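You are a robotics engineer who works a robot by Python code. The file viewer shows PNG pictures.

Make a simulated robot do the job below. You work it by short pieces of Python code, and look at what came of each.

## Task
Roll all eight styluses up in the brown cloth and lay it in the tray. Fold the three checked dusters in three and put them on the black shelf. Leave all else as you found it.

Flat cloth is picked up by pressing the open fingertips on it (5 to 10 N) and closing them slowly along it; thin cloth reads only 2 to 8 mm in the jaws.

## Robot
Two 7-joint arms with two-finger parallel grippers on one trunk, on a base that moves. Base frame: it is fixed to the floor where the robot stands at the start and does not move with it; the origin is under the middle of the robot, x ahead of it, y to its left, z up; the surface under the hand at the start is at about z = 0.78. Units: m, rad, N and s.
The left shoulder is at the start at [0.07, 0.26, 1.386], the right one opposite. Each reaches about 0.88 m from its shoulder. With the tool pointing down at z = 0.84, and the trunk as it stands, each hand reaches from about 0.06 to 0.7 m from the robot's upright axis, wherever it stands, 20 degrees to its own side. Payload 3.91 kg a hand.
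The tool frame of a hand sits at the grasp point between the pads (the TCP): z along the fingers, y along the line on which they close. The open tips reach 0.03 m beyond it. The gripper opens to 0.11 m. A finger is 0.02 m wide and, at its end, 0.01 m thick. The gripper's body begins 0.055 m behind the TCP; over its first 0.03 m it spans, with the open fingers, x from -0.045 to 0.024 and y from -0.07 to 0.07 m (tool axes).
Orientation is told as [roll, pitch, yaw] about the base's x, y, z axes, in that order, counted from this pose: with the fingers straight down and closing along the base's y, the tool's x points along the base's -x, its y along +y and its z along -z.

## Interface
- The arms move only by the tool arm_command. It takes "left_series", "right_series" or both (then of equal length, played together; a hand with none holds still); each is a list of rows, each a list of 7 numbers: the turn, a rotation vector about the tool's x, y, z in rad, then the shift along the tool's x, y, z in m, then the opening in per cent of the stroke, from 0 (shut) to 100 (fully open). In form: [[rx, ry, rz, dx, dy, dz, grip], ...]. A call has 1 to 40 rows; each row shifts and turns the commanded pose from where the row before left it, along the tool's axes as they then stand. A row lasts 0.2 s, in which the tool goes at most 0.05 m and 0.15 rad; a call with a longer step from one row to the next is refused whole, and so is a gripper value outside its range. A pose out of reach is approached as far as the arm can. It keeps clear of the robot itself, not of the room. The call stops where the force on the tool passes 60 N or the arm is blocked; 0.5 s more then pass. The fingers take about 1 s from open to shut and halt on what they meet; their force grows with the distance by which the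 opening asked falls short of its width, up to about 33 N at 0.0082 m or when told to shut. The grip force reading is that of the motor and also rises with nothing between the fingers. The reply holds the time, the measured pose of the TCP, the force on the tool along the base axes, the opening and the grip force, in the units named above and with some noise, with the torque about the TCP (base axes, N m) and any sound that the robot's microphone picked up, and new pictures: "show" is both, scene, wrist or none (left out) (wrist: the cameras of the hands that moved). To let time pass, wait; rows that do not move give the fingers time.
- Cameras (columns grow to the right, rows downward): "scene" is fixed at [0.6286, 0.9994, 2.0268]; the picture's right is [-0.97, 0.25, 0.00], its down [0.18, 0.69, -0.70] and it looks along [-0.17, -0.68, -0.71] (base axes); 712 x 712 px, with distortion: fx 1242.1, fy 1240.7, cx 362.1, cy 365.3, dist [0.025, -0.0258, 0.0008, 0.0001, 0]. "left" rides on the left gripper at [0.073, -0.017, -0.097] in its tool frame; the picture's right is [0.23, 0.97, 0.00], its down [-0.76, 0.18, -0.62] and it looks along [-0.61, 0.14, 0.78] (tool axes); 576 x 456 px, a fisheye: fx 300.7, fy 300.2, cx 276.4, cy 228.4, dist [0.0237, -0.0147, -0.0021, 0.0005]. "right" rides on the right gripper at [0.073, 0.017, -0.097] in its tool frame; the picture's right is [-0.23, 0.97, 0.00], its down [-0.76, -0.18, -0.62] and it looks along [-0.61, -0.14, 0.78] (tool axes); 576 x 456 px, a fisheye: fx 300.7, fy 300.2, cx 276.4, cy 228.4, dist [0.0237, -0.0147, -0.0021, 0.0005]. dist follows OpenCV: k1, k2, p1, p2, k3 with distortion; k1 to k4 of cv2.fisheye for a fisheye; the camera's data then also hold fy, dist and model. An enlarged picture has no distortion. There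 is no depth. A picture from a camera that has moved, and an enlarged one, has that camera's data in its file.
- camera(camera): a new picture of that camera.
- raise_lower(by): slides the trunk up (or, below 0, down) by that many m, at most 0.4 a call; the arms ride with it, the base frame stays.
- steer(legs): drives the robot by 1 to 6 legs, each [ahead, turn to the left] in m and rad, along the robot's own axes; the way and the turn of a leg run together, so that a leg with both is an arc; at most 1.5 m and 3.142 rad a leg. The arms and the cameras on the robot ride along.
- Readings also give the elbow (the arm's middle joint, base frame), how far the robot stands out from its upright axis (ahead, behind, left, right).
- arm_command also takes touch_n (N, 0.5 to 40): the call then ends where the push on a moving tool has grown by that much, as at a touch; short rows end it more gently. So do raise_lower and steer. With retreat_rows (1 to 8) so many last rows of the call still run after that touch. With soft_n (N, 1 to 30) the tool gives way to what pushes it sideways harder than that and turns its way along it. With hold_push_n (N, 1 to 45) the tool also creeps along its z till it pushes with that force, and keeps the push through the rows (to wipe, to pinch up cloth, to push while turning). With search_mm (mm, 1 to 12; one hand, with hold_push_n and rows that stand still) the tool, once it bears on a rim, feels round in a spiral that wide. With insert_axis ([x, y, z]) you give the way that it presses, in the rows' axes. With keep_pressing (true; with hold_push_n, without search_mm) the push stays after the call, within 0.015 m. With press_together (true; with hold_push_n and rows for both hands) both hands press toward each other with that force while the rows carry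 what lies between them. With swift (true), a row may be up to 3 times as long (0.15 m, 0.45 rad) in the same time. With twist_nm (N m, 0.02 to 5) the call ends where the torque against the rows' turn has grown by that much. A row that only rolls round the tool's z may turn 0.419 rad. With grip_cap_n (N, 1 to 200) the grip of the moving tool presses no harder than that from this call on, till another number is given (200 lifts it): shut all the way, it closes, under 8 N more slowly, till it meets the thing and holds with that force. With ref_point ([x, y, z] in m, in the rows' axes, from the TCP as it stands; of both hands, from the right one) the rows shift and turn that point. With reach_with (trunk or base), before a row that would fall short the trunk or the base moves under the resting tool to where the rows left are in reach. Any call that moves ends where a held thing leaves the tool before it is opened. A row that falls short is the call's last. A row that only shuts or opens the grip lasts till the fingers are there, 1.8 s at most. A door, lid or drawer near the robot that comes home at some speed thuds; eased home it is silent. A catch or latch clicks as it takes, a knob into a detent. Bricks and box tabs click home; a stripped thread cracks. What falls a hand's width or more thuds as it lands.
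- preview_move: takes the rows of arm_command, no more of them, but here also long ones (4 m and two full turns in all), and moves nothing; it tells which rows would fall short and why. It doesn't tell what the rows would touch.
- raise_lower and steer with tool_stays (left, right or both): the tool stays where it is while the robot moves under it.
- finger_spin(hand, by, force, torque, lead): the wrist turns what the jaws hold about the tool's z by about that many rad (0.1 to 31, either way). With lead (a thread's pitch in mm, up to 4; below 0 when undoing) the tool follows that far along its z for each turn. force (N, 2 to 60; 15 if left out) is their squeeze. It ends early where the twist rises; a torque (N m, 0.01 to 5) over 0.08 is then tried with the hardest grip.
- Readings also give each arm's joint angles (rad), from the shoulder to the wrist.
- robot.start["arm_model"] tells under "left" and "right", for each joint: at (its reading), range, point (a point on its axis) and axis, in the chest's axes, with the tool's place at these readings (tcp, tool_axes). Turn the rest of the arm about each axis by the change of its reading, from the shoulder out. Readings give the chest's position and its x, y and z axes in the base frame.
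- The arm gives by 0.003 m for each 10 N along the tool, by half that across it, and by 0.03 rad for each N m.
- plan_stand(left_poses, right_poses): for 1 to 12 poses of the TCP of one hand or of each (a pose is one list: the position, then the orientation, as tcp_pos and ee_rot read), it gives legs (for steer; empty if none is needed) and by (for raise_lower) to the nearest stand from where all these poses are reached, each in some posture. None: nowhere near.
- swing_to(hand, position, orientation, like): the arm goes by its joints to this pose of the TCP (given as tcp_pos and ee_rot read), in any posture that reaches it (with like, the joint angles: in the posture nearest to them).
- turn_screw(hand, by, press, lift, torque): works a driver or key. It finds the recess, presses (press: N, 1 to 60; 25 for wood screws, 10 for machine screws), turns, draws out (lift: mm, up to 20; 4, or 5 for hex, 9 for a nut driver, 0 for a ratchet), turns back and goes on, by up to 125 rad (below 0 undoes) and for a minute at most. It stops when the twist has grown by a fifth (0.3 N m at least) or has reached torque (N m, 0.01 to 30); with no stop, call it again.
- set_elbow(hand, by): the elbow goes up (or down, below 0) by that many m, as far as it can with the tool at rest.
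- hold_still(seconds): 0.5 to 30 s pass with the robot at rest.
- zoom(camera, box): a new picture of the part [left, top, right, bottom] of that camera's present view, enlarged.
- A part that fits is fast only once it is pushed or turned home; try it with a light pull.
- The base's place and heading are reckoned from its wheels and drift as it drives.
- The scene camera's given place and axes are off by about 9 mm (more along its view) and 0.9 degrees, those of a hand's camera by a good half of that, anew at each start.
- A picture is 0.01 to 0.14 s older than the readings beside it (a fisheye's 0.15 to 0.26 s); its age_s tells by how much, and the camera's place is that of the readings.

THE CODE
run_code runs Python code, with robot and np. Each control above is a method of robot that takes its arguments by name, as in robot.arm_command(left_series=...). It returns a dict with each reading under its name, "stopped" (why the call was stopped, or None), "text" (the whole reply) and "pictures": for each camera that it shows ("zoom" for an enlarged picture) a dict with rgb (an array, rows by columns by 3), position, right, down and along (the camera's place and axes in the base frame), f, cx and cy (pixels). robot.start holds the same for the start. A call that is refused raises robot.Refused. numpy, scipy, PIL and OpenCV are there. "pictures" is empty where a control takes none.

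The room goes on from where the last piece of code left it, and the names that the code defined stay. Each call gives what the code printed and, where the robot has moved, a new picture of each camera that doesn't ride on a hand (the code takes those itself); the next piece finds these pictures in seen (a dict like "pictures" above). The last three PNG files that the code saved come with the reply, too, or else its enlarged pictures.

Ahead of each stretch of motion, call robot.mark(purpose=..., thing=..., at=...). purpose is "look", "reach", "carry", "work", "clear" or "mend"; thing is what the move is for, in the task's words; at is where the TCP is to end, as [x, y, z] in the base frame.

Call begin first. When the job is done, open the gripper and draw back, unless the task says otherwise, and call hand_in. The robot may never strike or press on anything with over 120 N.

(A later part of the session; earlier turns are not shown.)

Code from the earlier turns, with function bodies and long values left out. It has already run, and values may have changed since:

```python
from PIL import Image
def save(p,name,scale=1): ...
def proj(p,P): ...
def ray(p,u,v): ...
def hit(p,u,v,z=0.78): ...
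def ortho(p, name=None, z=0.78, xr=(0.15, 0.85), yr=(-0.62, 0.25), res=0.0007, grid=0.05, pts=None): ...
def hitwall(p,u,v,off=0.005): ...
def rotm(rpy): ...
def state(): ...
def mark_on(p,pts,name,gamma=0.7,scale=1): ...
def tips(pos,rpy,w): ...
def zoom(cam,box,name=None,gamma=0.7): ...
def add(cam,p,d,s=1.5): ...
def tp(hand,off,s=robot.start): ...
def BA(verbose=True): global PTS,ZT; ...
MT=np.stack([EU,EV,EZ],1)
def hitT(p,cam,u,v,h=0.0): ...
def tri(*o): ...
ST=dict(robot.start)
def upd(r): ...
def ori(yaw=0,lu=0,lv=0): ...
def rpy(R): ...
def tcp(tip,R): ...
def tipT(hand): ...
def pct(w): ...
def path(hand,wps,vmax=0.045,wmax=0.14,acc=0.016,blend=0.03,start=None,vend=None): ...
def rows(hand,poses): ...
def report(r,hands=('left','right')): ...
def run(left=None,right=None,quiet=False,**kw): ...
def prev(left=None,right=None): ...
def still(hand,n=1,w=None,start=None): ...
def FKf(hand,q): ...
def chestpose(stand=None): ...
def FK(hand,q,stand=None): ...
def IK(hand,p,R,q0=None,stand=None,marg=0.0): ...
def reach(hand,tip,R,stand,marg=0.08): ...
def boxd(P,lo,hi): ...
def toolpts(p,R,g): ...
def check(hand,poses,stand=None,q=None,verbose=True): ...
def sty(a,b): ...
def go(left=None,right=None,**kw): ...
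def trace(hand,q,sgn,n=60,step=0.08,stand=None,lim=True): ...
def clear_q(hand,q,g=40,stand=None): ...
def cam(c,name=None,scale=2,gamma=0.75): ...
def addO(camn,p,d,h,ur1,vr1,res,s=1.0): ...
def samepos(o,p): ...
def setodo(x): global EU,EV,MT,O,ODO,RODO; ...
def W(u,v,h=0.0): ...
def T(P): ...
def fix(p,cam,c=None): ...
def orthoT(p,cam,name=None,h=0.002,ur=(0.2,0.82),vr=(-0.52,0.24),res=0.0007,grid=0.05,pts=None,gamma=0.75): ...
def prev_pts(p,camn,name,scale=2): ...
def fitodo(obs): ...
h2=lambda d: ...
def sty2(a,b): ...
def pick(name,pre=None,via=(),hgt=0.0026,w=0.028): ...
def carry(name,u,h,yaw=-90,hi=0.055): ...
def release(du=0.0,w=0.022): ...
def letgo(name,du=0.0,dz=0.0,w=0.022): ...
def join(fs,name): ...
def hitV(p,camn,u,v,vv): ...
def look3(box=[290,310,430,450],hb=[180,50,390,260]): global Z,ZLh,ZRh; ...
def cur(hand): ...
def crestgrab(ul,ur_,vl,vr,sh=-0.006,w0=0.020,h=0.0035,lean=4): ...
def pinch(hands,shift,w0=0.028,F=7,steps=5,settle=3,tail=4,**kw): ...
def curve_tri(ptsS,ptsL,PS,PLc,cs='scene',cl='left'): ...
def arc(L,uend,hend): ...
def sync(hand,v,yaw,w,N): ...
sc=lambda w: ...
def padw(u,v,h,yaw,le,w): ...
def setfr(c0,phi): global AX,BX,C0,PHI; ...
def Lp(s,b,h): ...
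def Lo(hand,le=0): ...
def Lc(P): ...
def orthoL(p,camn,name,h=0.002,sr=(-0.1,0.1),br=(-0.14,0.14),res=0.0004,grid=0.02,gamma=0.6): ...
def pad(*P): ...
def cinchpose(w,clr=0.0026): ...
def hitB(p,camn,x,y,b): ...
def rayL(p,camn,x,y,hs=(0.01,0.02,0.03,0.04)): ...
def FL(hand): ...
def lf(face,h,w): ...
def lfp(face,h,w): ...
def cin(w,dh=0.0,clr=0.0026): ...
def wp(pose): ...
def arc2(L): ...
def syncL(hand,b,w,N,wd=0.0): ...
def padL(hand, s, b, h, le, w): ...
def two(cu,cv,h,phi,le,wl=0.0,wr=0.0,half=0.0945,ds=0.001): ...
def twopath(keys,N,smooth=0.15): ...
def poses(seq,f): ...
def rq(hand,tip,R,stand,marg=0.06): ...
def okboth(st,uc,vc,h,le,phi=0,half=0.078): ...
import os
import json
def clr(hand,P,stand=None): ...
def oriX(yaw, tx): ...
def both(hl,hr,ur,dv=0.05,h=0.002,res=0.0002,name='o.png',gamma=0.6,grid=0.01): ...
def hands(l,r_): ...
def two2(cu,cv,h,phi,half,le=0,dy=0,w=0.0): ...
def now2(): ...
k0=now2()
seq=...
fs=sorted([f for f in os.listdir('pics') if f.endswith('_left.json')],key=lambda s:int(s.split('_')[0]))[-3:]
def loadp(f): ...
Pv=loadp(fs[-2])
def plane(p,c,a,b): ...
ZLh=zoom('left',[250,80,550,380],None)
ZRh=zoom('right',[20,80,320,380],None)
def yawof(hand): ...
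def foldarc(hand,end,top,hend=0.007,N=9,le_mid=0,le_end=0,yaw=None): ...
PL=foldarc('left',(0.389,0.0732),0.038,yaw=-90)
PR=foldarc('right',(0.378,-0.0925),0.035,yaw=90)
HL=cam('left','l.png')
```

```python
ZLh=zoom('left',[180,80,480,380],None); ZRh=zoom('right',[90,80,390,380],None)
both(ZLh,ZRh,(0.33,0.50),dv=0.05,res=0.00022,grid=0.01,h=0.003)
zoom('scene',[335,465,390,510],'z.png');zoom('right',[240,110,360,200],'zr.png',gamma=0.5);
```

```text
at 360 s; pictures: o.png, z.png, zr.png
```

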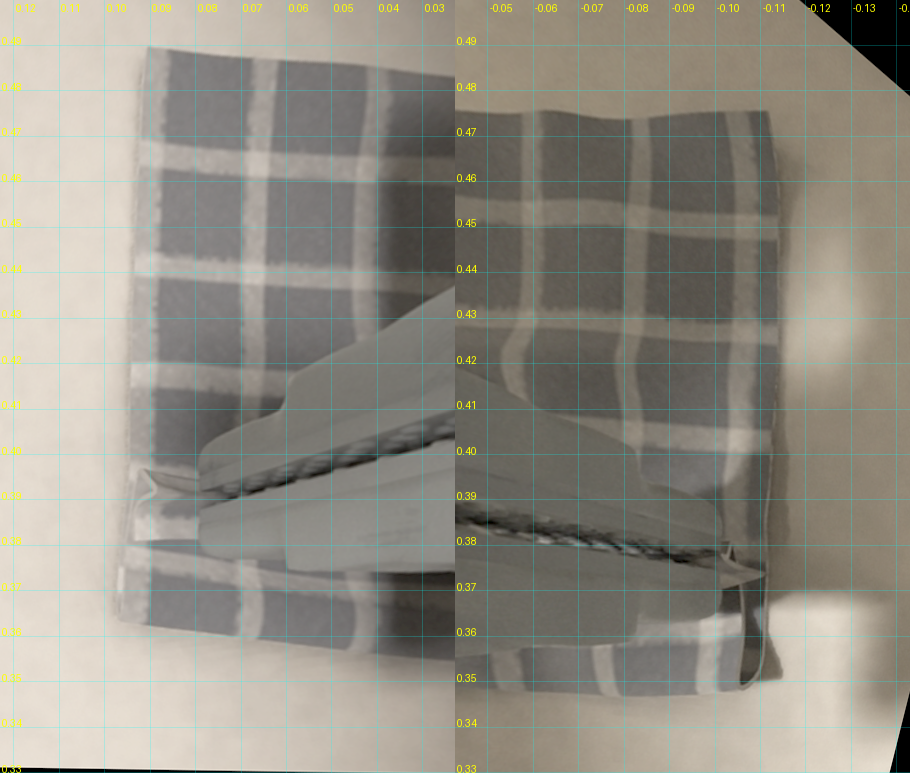

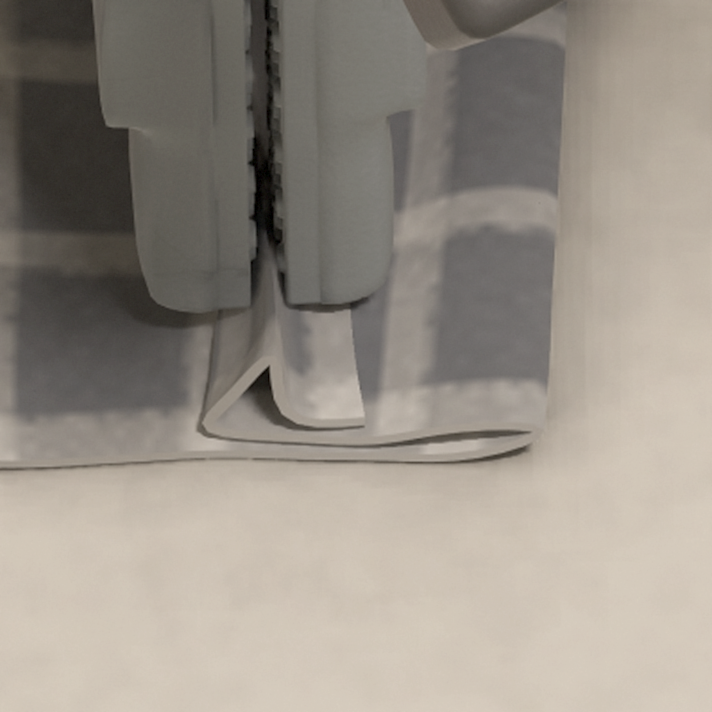

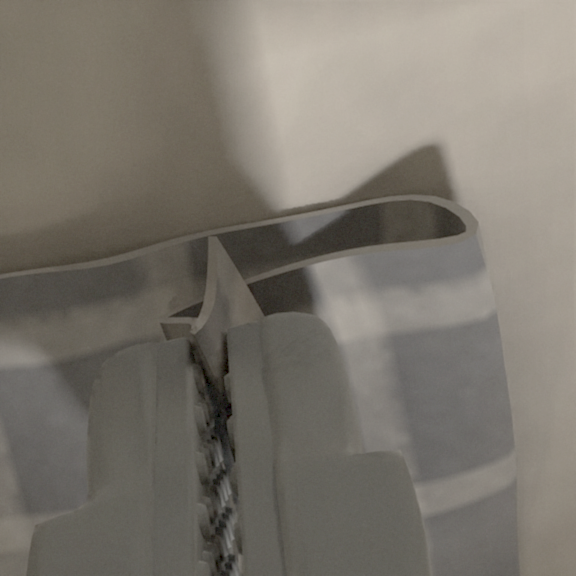

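```python
def trail(hand,s,v,h,le,w,sg,yaw):
    # inner corner of the trailing finger at (s,v,h); le<0: body leans back against the stroke
    R=ori(yaw,sg*le);a=np.radians(le)
    return (tcp((s+sg*w/2*np.cos(a),v,h-w/2*np.sin(a)),R),R,pct(w))
def hemstroke(hand,sg,back=0.0,hs=0.006,travel=0.04,yaw=None,first=True):
    t=tipT(hand);y=yawof(hand) if yaw is None else yaw;s=t[0]-sg*back;P=[]
    if back: P+=[trail(hand,t[0]-sg*back*0.6,t[1],0.011,0,0,sg,y),trail(hand,s,t[1],0.0095,0,0,sg,y)]
    for ds,h,le,w in ((-0.002,0.0085,-2,0.012),(-0.002,0.0075,-5,0.022),(0.002,hs+0.001,-7,0.022),(0.25*travel,hs+0.0005,-8,0.022),(0.5*travel,hs,-8,0.022),(0.75*travel,hs,-8,0.022),(travel,hs+0.0005,-8,0.022)):
        P.append(trail(hand,s+sg*ds,t[1],h,le,w,sg,y))
    return P
PL=hemstroke('left',1,back=0.009,yaw=-90);PR=hemstroke('right',1,back=0.007,yaw=90)
PL+=path('left',[((0.452,0.072,0.017),ori(-92,-4),0.028,0.01),((0.4685,0.071,0.016),ori(-93),0.028)],start=PL[-1],vmax=0.02,acc=0.03)
PR+=path('right',[((0.442,-0.0925,0.017),ori(90,-4),0.028,0.01),((0.4585,-0.092,0.016),ori(90),0.028)],start=PR[-1],vmax=0.02,acc=0.03)
pad(PL,PR)
for a,b in zip(PL,PR): print(np.round(T(a[0]+0.03*a[1][:,2]),4),np.round(T(b[0]+0.03*b[1][:,2]),4),round(a[2]*0.0011,3))
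robot.mark(purpose='work',thing='grey checked duster',at=[float(x) for x in PL[-1][0]])
r=go(PL,PR)
HL=cam('left','l.png'); HR=cam('right','r.png'); pz=zoom('scene',[260,370,400,510],'z.png')
```

```text
[0.3834 0.073  0.011 ] [ 0.3735 -0.0928  0.011 ] 0.0
[0.3798 0.073  0.0095] [ 0.3707 -0.0928  0.0095] 0.0
[0.3838 0.073  0.0087] [ 0.3746 -0.0928  0.0087] 0.012
[0.3887 0.073  0.0085] [ 0.3796 -0.0928  0.0085] 0.022
[0.3927 0.073  0.0083] [ 0.3836 -0.0928  0.0083] 0.022
[0.4007 0.073  0.008 ] [ 0.3915 -0.0928  0.008 ] 0.022
[0.4107 0.073  0.0075] [ 0.4015 -0.0928  0.0075] 0.022
[0.4207 0.073  0.0075] [ 0.4115 -0.0928  0.0075] 0.022
[0.4307 0.073  0.008 ] [ 0.4215 -0.0928  0.008 ] 0.022
[0.4382 0.0727 0.0112] [ 0.433  -0.0926  0.013 ] 0.024
[0.4511 0.072  0.0158] [ 0.4502 -0.0923  0.0165] 0.027
[0.4636 0.0713 0.0163] [ 0.4585 -0.092   0.016 ] 0.028
[0.4685 0.071  0.016 ] [ 0.4585 -0.092   0.016 ] 0.028
[0.4685 0.071  0.016 ] [ 0.4585 -0.092   0.016 ] 0.028
left tip [0.4686 0.0715 0.0162] rpy [ -0.2  -0.1 -93.9] F [0.0, -0.2, 0.0] w 0.0278 gf 0.1 q [ 1.46  0.31 -2.12  1.78 -1.02 -0.21  1.56] elb [0.49 0.27 0.44]
right tip [ 0.459  -0.0924  0.0151] rpy [ 0.3  0.  89. ] F [-0.2, -0.2, 0.1] w 0.0283 gf 0.2 q [ 1.45 -0.07 -2.12  1.45 -1.02 -0.05  1.36] elb [ 0.4  -0.28  0.44]
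t 362.9 chest 1.2748 ["left joints allow a turn about the tool's z of: [4.712, -1.571]", "right joints allow a turn about the tool's z of: [1.745, -4.538]"]
at 363 s; pictures: scene, l.png, r.png, z.png
```

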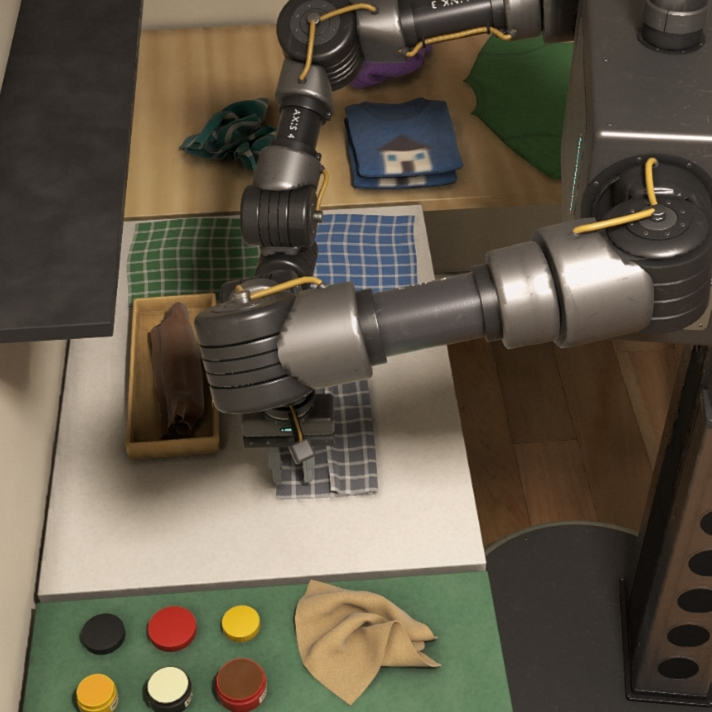

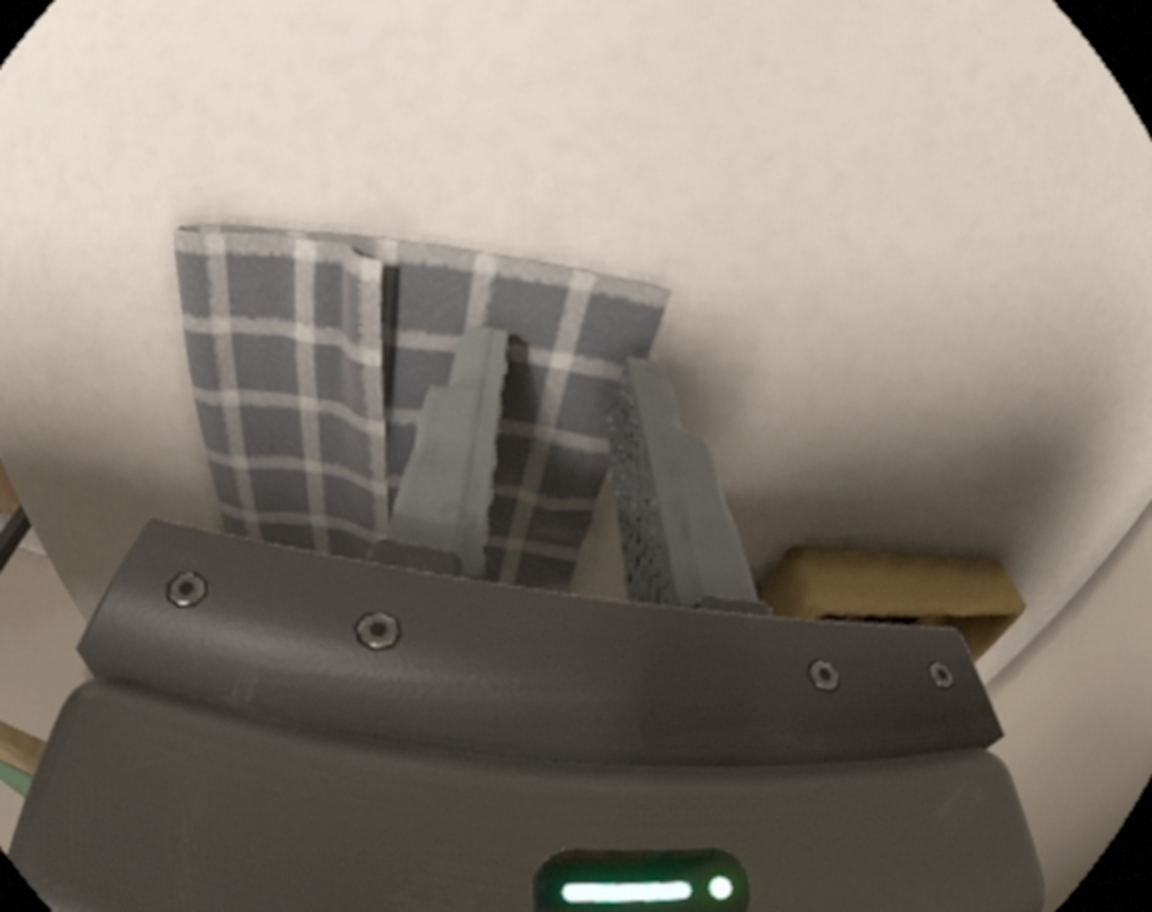

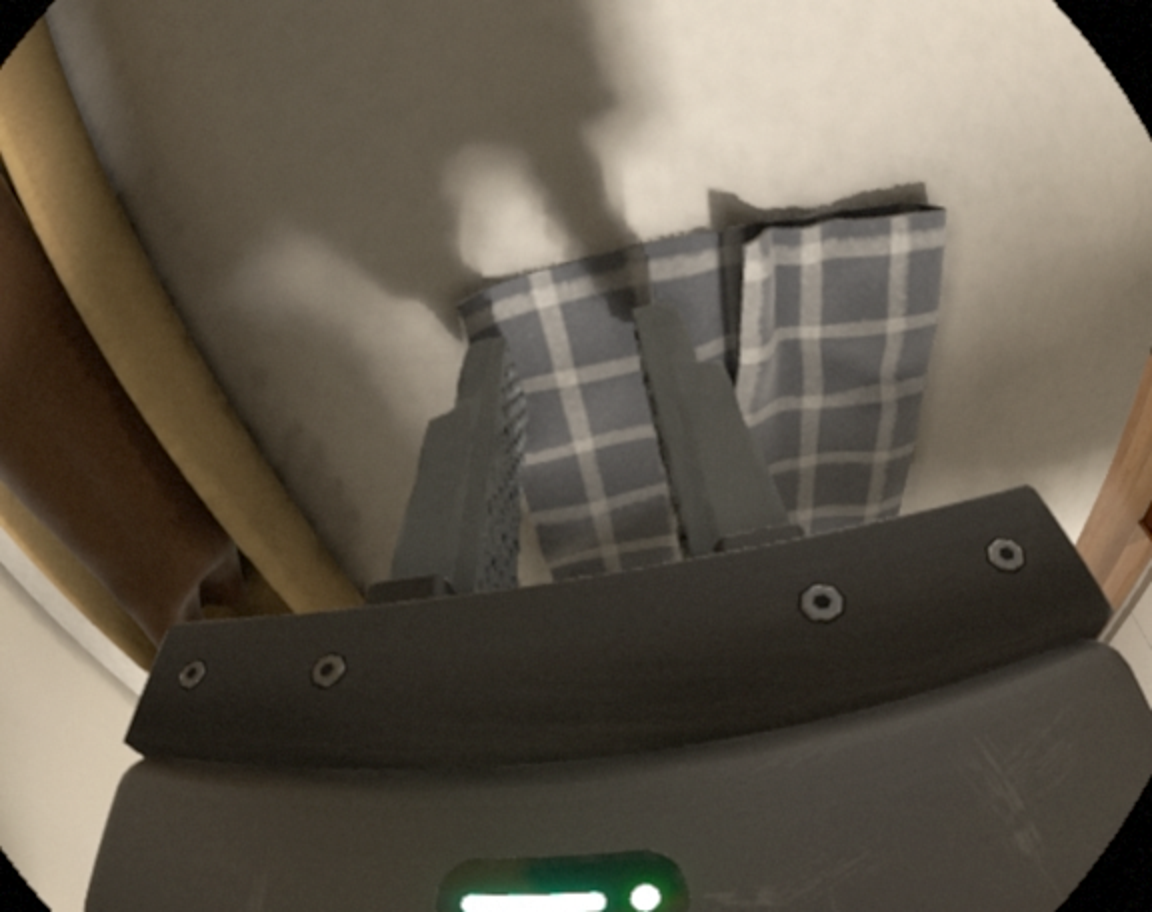

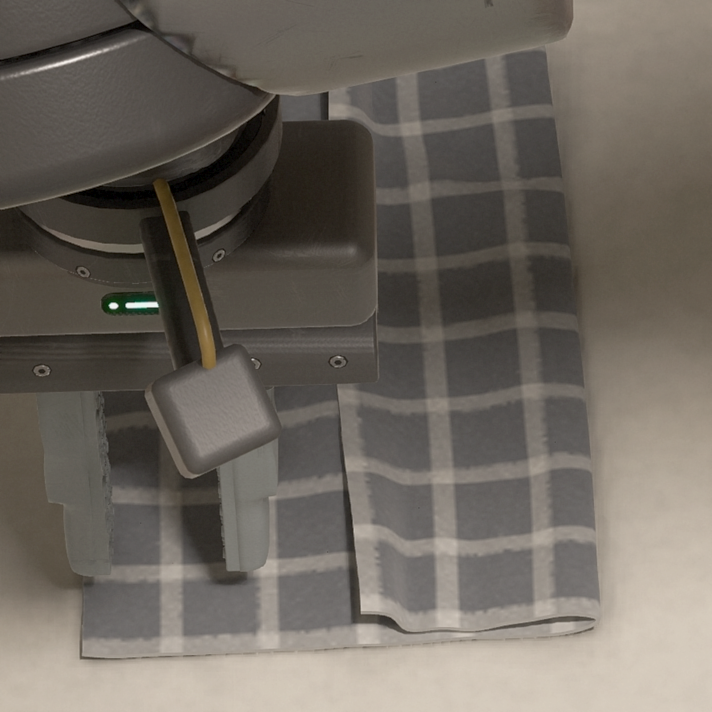

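```python
ZLh=zoom('left',[70,60,370,360],None); ZRh=zoom('right',[200,50,500,350],None)
both(ZLh,ZRh,(0.335,0.505),dv=0.05,res=0.00022,grid=0.01,h=0.003)
orthoT(pz,'scene','os.png',h=0.003,ur=(0.335,0.505),vr=(-0.12,0.11),res=0.0003,grid=0.01);
```

```text
at 363 s; pictures: o.png, os.png
```

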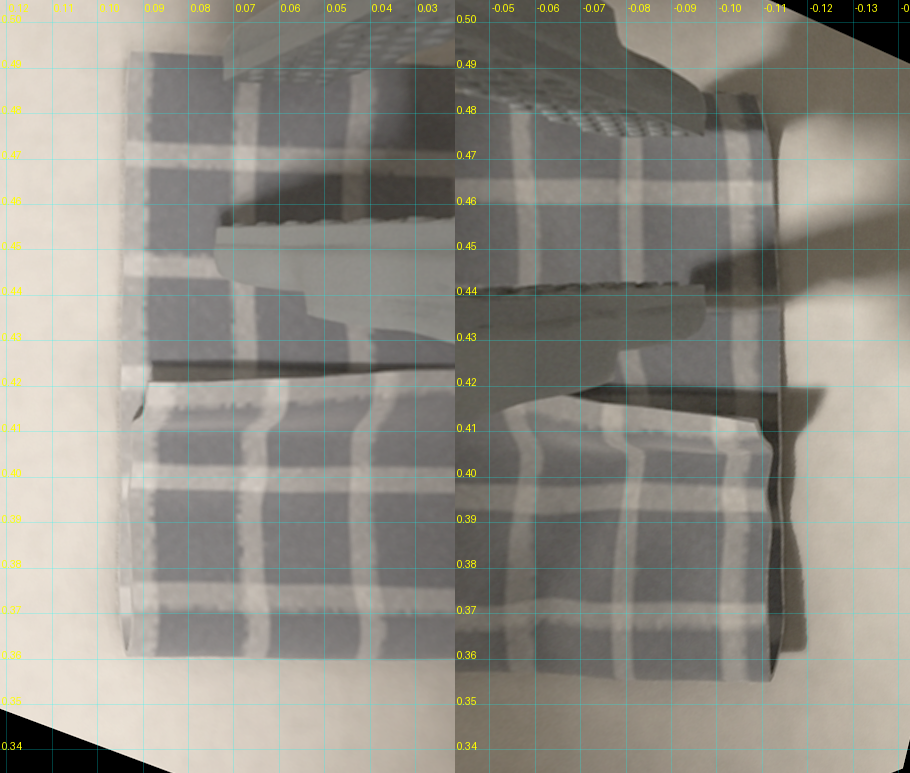

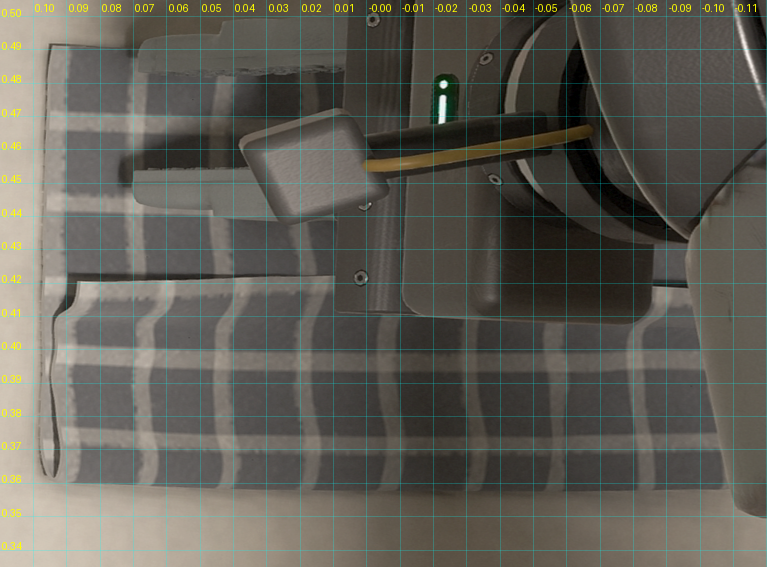

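```python
PL=path('left',[((0.4735,0.073,0.003),ori(-91),None)],vmax=0.02,acc=0.012)
PR=path('right',[((0.469,-0.093,0.003),ori(90),None)],vmax=0.02,acc=0.012)
robot.mark(purpose='reach',thing='grey checked duster',at=[float(x) for x in PL[-1][0]])
r=go(PL,PR,quiet=True)
r=pinch(('left','right'),{'left':(-0.011,0),'right':(-0.011,0)},F=6)
if min(ST['left_grip_width'],ST['right_grip_width'])>0.0012:
    PL=foldarc('left',(0.408,0.073),0.032,hend=0.0105,yaw=-90);PR=foldarc('right',(0.407,-0.093),0.031,hend=0.0105,yaw=90)
    pad(PL,PR)
    robot.mark(purpose='work',thing='grey checked duster',at=[float(x) for x in PL[-1][0]])
    r=go(PL,PR)
HL=cam('left'); HR=cam('right'); pz=zoom('scene',[295,445,385,515],'z.png')
ZLh=zoom('left',[130,60,430,360],None); ZRh=zoom('right',[140,50,440,350],'zr.png',gamma=0.55)
both(ZLh,ZRh,(0.335,0.465),dv=0.05,res=0.0002,grid=0.01,h=0.004)
```

```text
left tip [ 0.4629  0.0724 -0.0021] rpy [  0.2  -0.2 -92.3] F [1.3, 0.4, 8.9] w 0.0021 gf 33.0 q [ 1.44  0.3  -2.14  1.76 -0.99 -0.24  1.58] elb [0.49 0.27 0.43]
right tip [ 0.4584 -0.0921 -0.0007] rpy [-0.4  0.1 88.7] F [1.1, -0.5, 4.8] w 0.0023 gf 16.7 q [ 1.42 -0.07 -2.13  1.43 -1.01 -0.08  1.35] elb [ 0.4  -0.28  0.42]
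t 366.6 chest 1.2746 ["left joints allow a turn about the tool's z of: [4.712, -1.571]", "right joints allow a turn about the tool's z of: [1.92, -4.538]"]
left tip [0.4085 0.0738 0.0116] rpy [ -0.1   0.3 -91.3] F [0.1, -0.2, -0.1] w 0.0018 gf 32.9 q [ 1.42  0.29 -2.13  1.95 -1.05 -0.34  1.78] elb [0.49 0.26 0.43]
right tip [ 0.4072 -0.0934  0.0101] rpy [ 0.1  0.1 88.7] F [0.0, 0.3, 0.0] w 0.0023 gf 16.4 q [ 1.42 -0.03 -2.09  1.65 -1.06 -0.19  1.5 ] elb [ 0.4  -0.3   0.42]
t 368.8 chest 1.2755 ["left joints allow a turn about the tool's z of: [4.887, -1.222]", "right joints allow a turn about the tool's z of: [1.571, -4.712]"]
at 369 s; pictures: scene, z.png, zr.png, o.png
```

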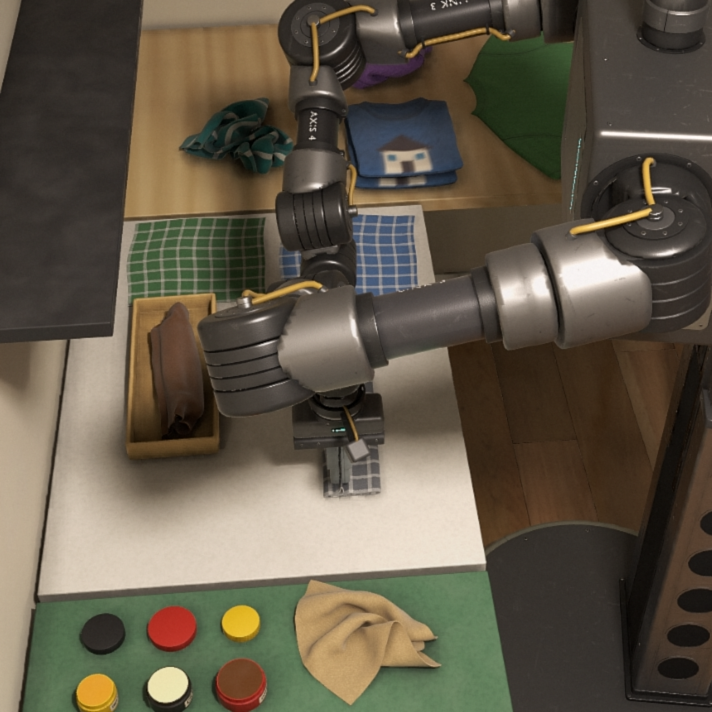

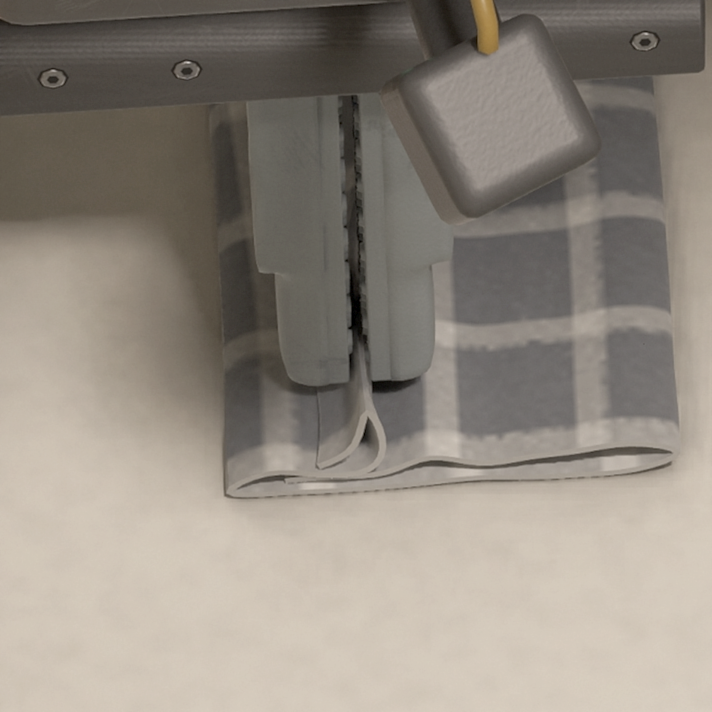

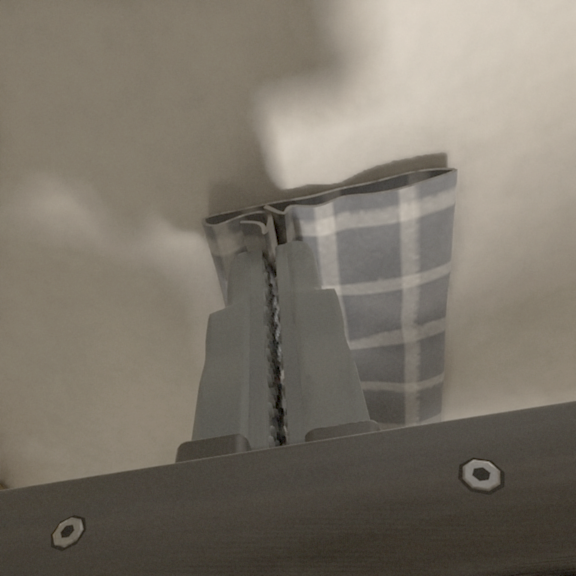

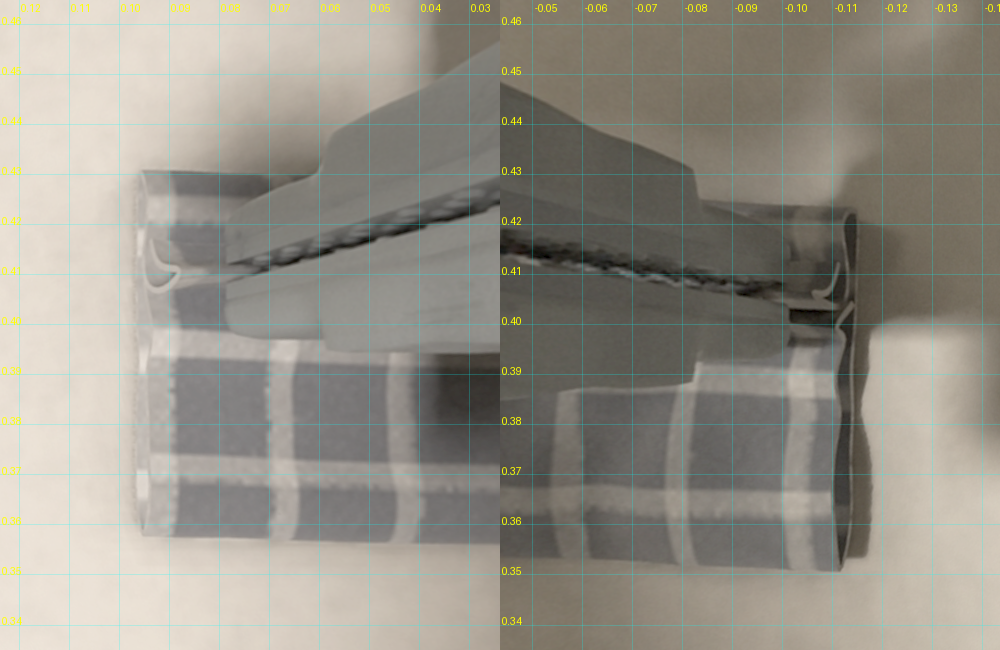

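```python
zoom('right',[235,115,335,195],'zr.png',gamma=0.5);zoom('left',[240,110,340,190],'zl.png',gamma=0.9);
```

```text
at 369 s; pictures: zr.png, zl.png
```

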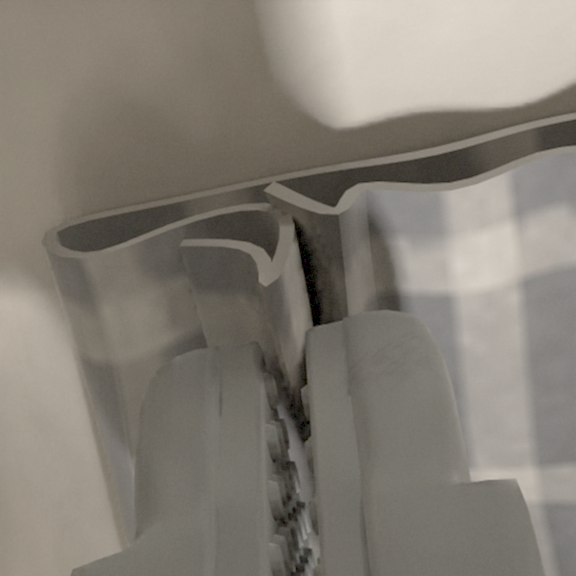

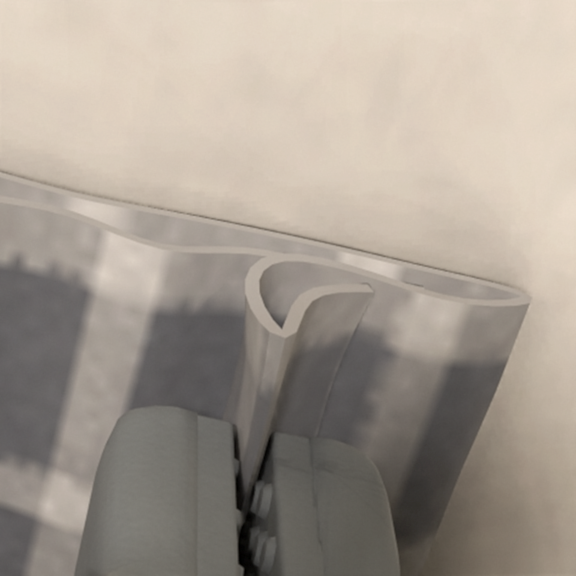

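```python
def hemstroke(hand,sg,back=0.0,dh=0.0,travel=0.04,yaw=None,rise=0.0005):
    t=tipT(hand);y=yawof(hand) if yaw is None else yaw;s=t[0]-sg*back;P=[];hs=0.006
    if back: P+=[trail(hand,t[0]-sg*back*0.6,t[1],0.010+dh,0,0,sg,y),trail(hand,s,t[1],0.009+dh,0,0,sg,y)]
    for ds,h,le,w in ((-0.002,0.0085,-2,0.012),(-0.002,0.0075,-5,0.022),(0.002,hs+0.001,-7,0.022),(0.25*travel,hs+0.0005,-8,0.022),(0.5*travel,hs,-8,0.022),(0.75*travel,hs+rise*0.3,-8,0.022),(travel,hs+rise,-8,0.022)):
        P.append(trail(hand,s+sg*ds,t[1],h+dh,le,w,sg,y))
    return P
PL=hemstroke('left',-1,back=-0.005,dh=0.0028,yaw=-90,rise=0.002);PR=hemstroke('right',-1,back=-0.005,dh=0.0028,yaw=90,rise=0.002)
PL+=path('left',[((0.349,0.073,0.026),ori(-90,5),0.026,0.008),((0.37,0.073,0.03),ori(-90,2),0.03,0.01),((0.388,0.073,0.027),ori(-90),0.034)],start=PL[-1],vmax=0.02,acc=0.03)
PR+=path('right',[((0.348,-0.093,0.026),ori(90,5),0.026,0.008),((0.368,-0.092,0.03),ori(90,2),0.03,0.01),((0.385,-0.091,0.027),ori(90),0.034)],start=PR[-1],vmax=0.02,acc=0.03)
pad(PL,PR)
robot.mark(purpose='work',thing='grey checked duster',at=[float(x) for x in PL[-1][0]])
r=go(PL,PR)
HL=cam('left','l.png'); HR=cam('right','r.png'); pz=zoom('scene',[310,445,400,515],'z.png')
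```

```text
left tip [0.3877 0.073  0.0266] rpy [  0.1  -0.1 -91.3] F [0.0, -0.4, -0.1] w 0.033 gf 0.1 q [ 1.44  0.27 -2.13  2.05 -1.08 -0.38  1.89] elb [0.49 0.26 0.43]
right tip [ 0.3851 -0.0905  0.0273] rpy [ 0.4 -0.2 88.7] F [-0.1, 0.4, -0.1] w 0.0322 gf 0.0 q [ 1.45 -0.02 -2.08  1.76 -1.09 -0.21  1.59] elb [ 0.4  -0.3   0.43]
t 371.9 chest 1.2751 ["left joints allow a turn about the tool's z of: [4.887, -1.047]", "right joints allow a turn about the tool's z of: [1.396, -4.712]"]
at 372 s; pictures: scene, l.png, r.png, z.png
```

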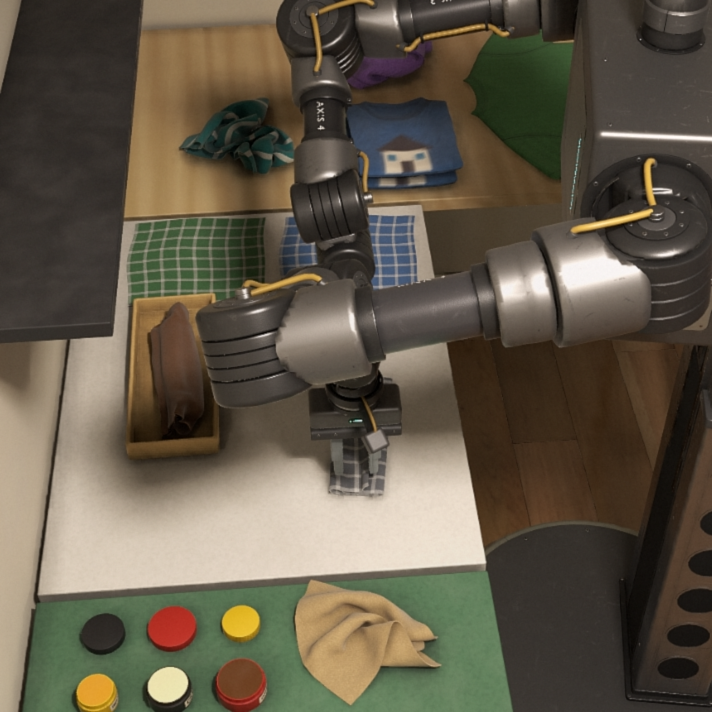

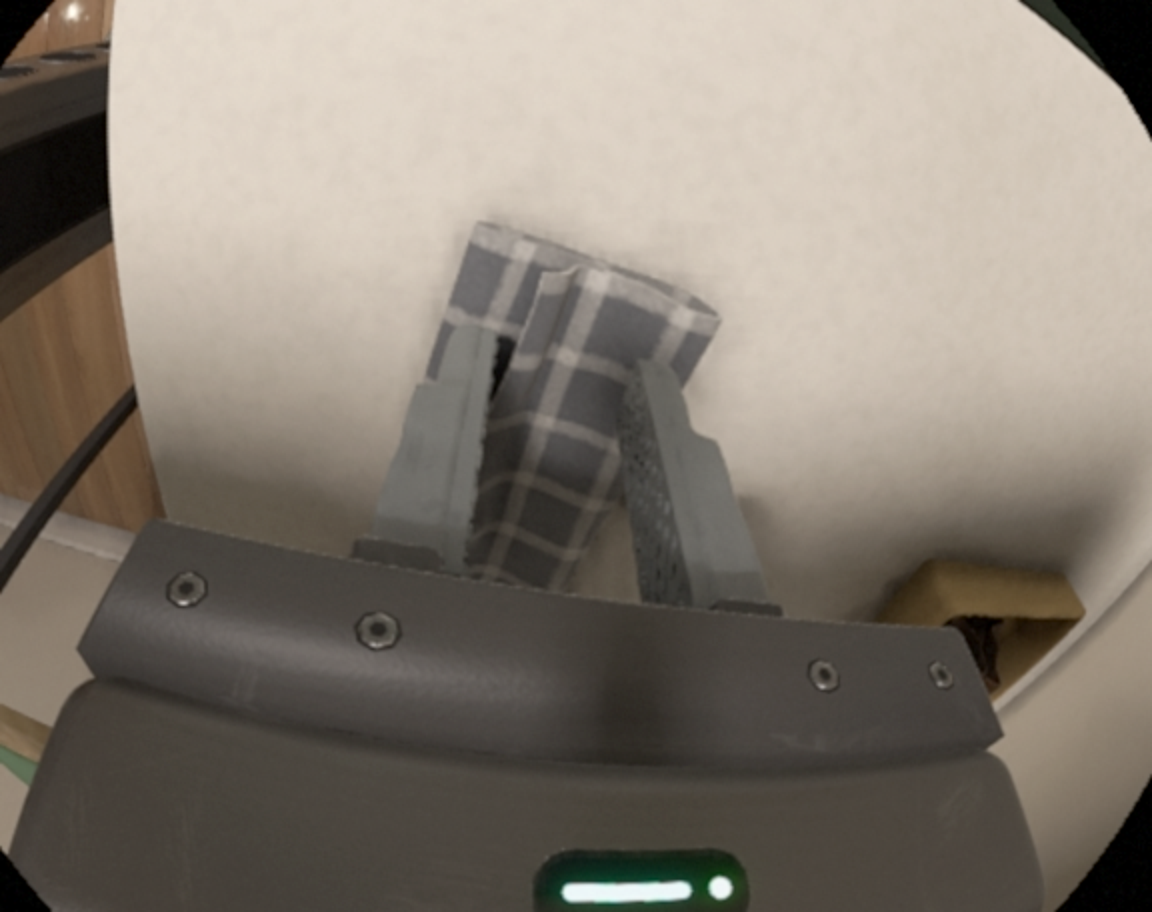

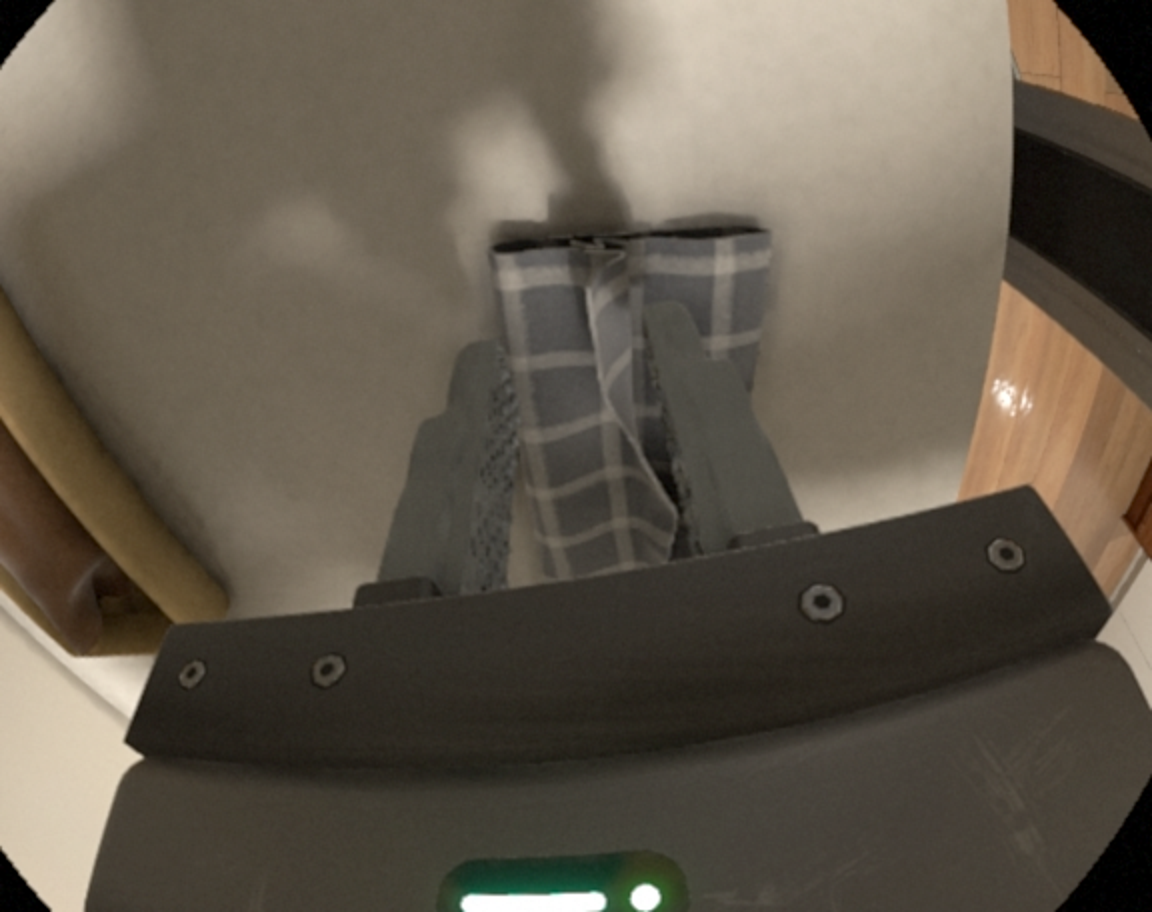

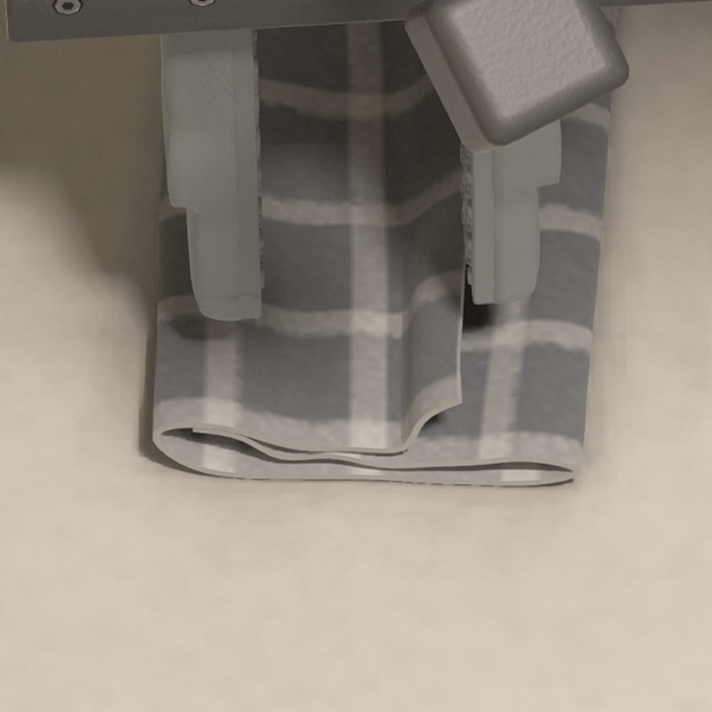

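```python
ZLh=zoom('left',[170,70,410,310],None); ZRh=zoom('right',[200,70,440,310],None)
both(ZLh,ZRh,(0.32,0.44),dv=0.05,res=0.0002,grid=0.01,h=0.005)
zoom('right',[240,80,390,200],'zr.png',gamma=0.5);zoom('left',[220,90,370,210],'zl.png',gamma=0.9);
```

```text
at 372 s; pictures: o.png, zr.png, zl.png
```

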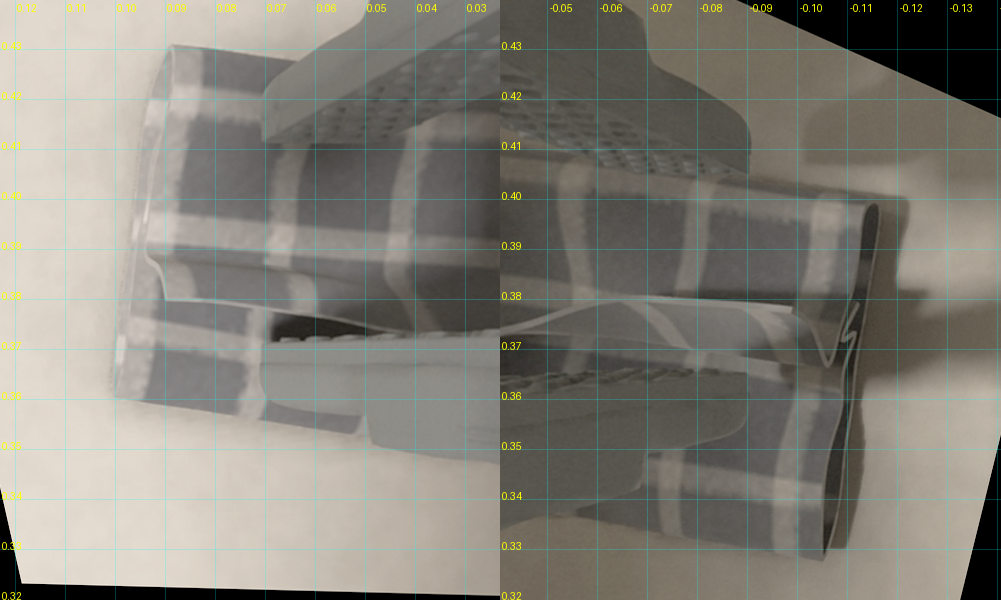

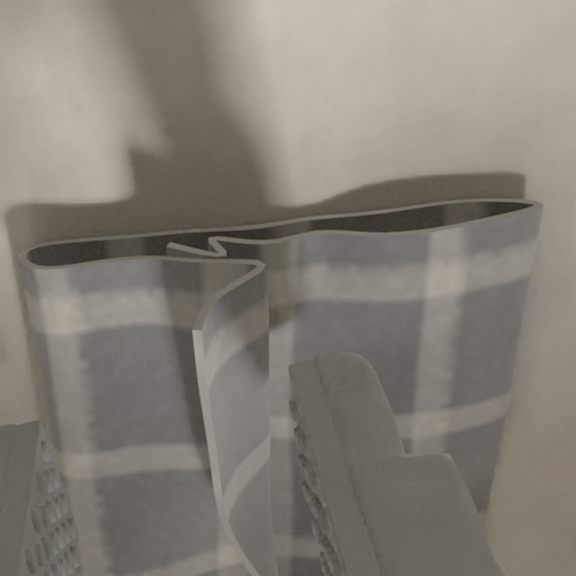

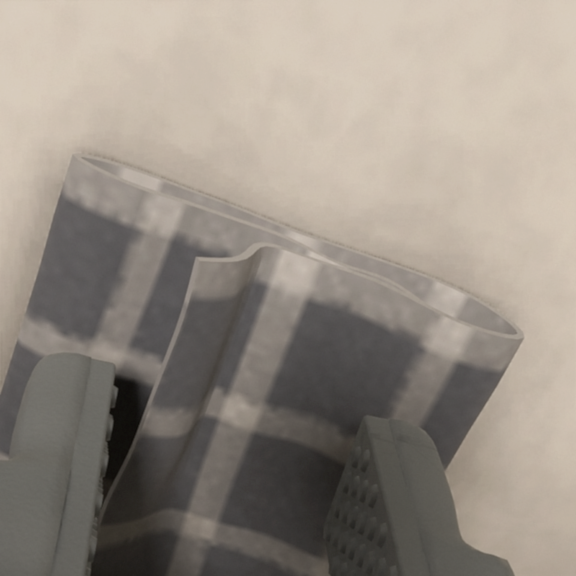

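```python
def anch(hand,p0,h,d,le,w,phi):
    d=np.array(d);R=ori((-90 if hand=='left' else 90)+phi,-le*d[0],-le*d[1]);a=np.radians(le)
    c=np.array(p0)+d*w/2*np.cos(a)
    return ((c[0],c[1],h+w/2*np.sin(a)),R,w)
def ps_(x): return (tcp(x[0],x[1]),x[1],pct(x[2]))
phi=-8;A_=np.array([np.cos(np.radians(phi)),np.sin(np.radians(phi))])
P0={'left':(0.4185,0.069),'right':(0.397,-0.093)}
S_={}
for h in P0:
    a=anch(h,P0[h],0.026,-A_,5,0.005,phi);b=anch(h,P0[h],0.008,-A_,5,0.005,phi)
    S_[h]=path(h,[a+(0.006,),b],vmax=0.016,acc=0.012)
n=max(len(p) for p in S_.values())
for h in S_: S_[h]+=[S_[h][-1]]*(n-len(S_[h]))
robot.mark(purpose='mend',thing='grey checked duster',at=[float(x) for x in S_['left'][-1][0]])
r=go(S_['left'],S_['right'])
HR=cam('right','r.png')
S2={h:[ps_(anch(h,P0[h],0.008,-A_,5,w,phi)) for w in (0.005,0.005,0.005,0.013,0.020,0.027,0.034,0.040,0.040)] for h in P0}
r=go(S2['left'],S2['right'],hold_push_n=3)
HL=cam('left'); HR=cam('right'); pz=zoom('scene',[310,445,400,515],'z.png')
ZLh=zoom('left',[170,70,410,310],None); ZRh=zoom('right',[180,70,420,310],None)
both(ZLh,ZRh,(0.32,0.44),dv=0.05,res=0.0002,grid=0.01,h=0.005)
```

```text
left tip [0.4162 0.0694 0.0082] rpy [ -5.1   0.1 -99. ] F [0.0, -0.2, -0.1] w 0.0047 gf 0.1 q [ 1.42  0.28 -2.12  1.85 -1.03 -0.2   1.56] elb [0.49 0.26 0.43]
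right tip [ 0.3941 -0.0929  0.0079] rpy [ 4.9 -0.1 81.1] F [-0.1, 0.0, 0.1] w 0.0044 gf 0.1 q [ 1.4  -0.01 -2.06  1.62 -1.08 -0.11  1.59] elb [ 0.39 -0.3   0.42]
t 373.2 chest 1.2752 ["left joints allow a turn about the tool's z of: [4.712, -1.571]", "right joints allow a turn about the tool's z of: [1.571, -4.712]"]
left tip [0.3982 0.0721 0.0012] rpy [ -4.9   0.  -99.4] F [0.3, -0.2, 3.5] w 0.0395 gf 0.0 q [ 1.4   0.28 -2.13  1.9  -1.03 -0.25  1.6 ] elb [0.49 0.26 0.42]
right tip [ 0.3772 -0.09    0.0023] rpy [ 4.7 -0.1 80.5] F [1.2, -0.5, 1.5] w 0.0406 gf 0.5 q [ 1.37 -0.01 -2.06  1.66 -1.09 -0.16  1.64] elb [ 0.39 -0.3   0.41]
t 375.4 chest 1.2752 ["left joints allow a turn about the tool's z of: [4.712, -1.396]", "right joints allow a turn about the tool's z of: [1.396, -4.887]"]
at 375 s; pictures: scene, r.png, z.png, o.png
```

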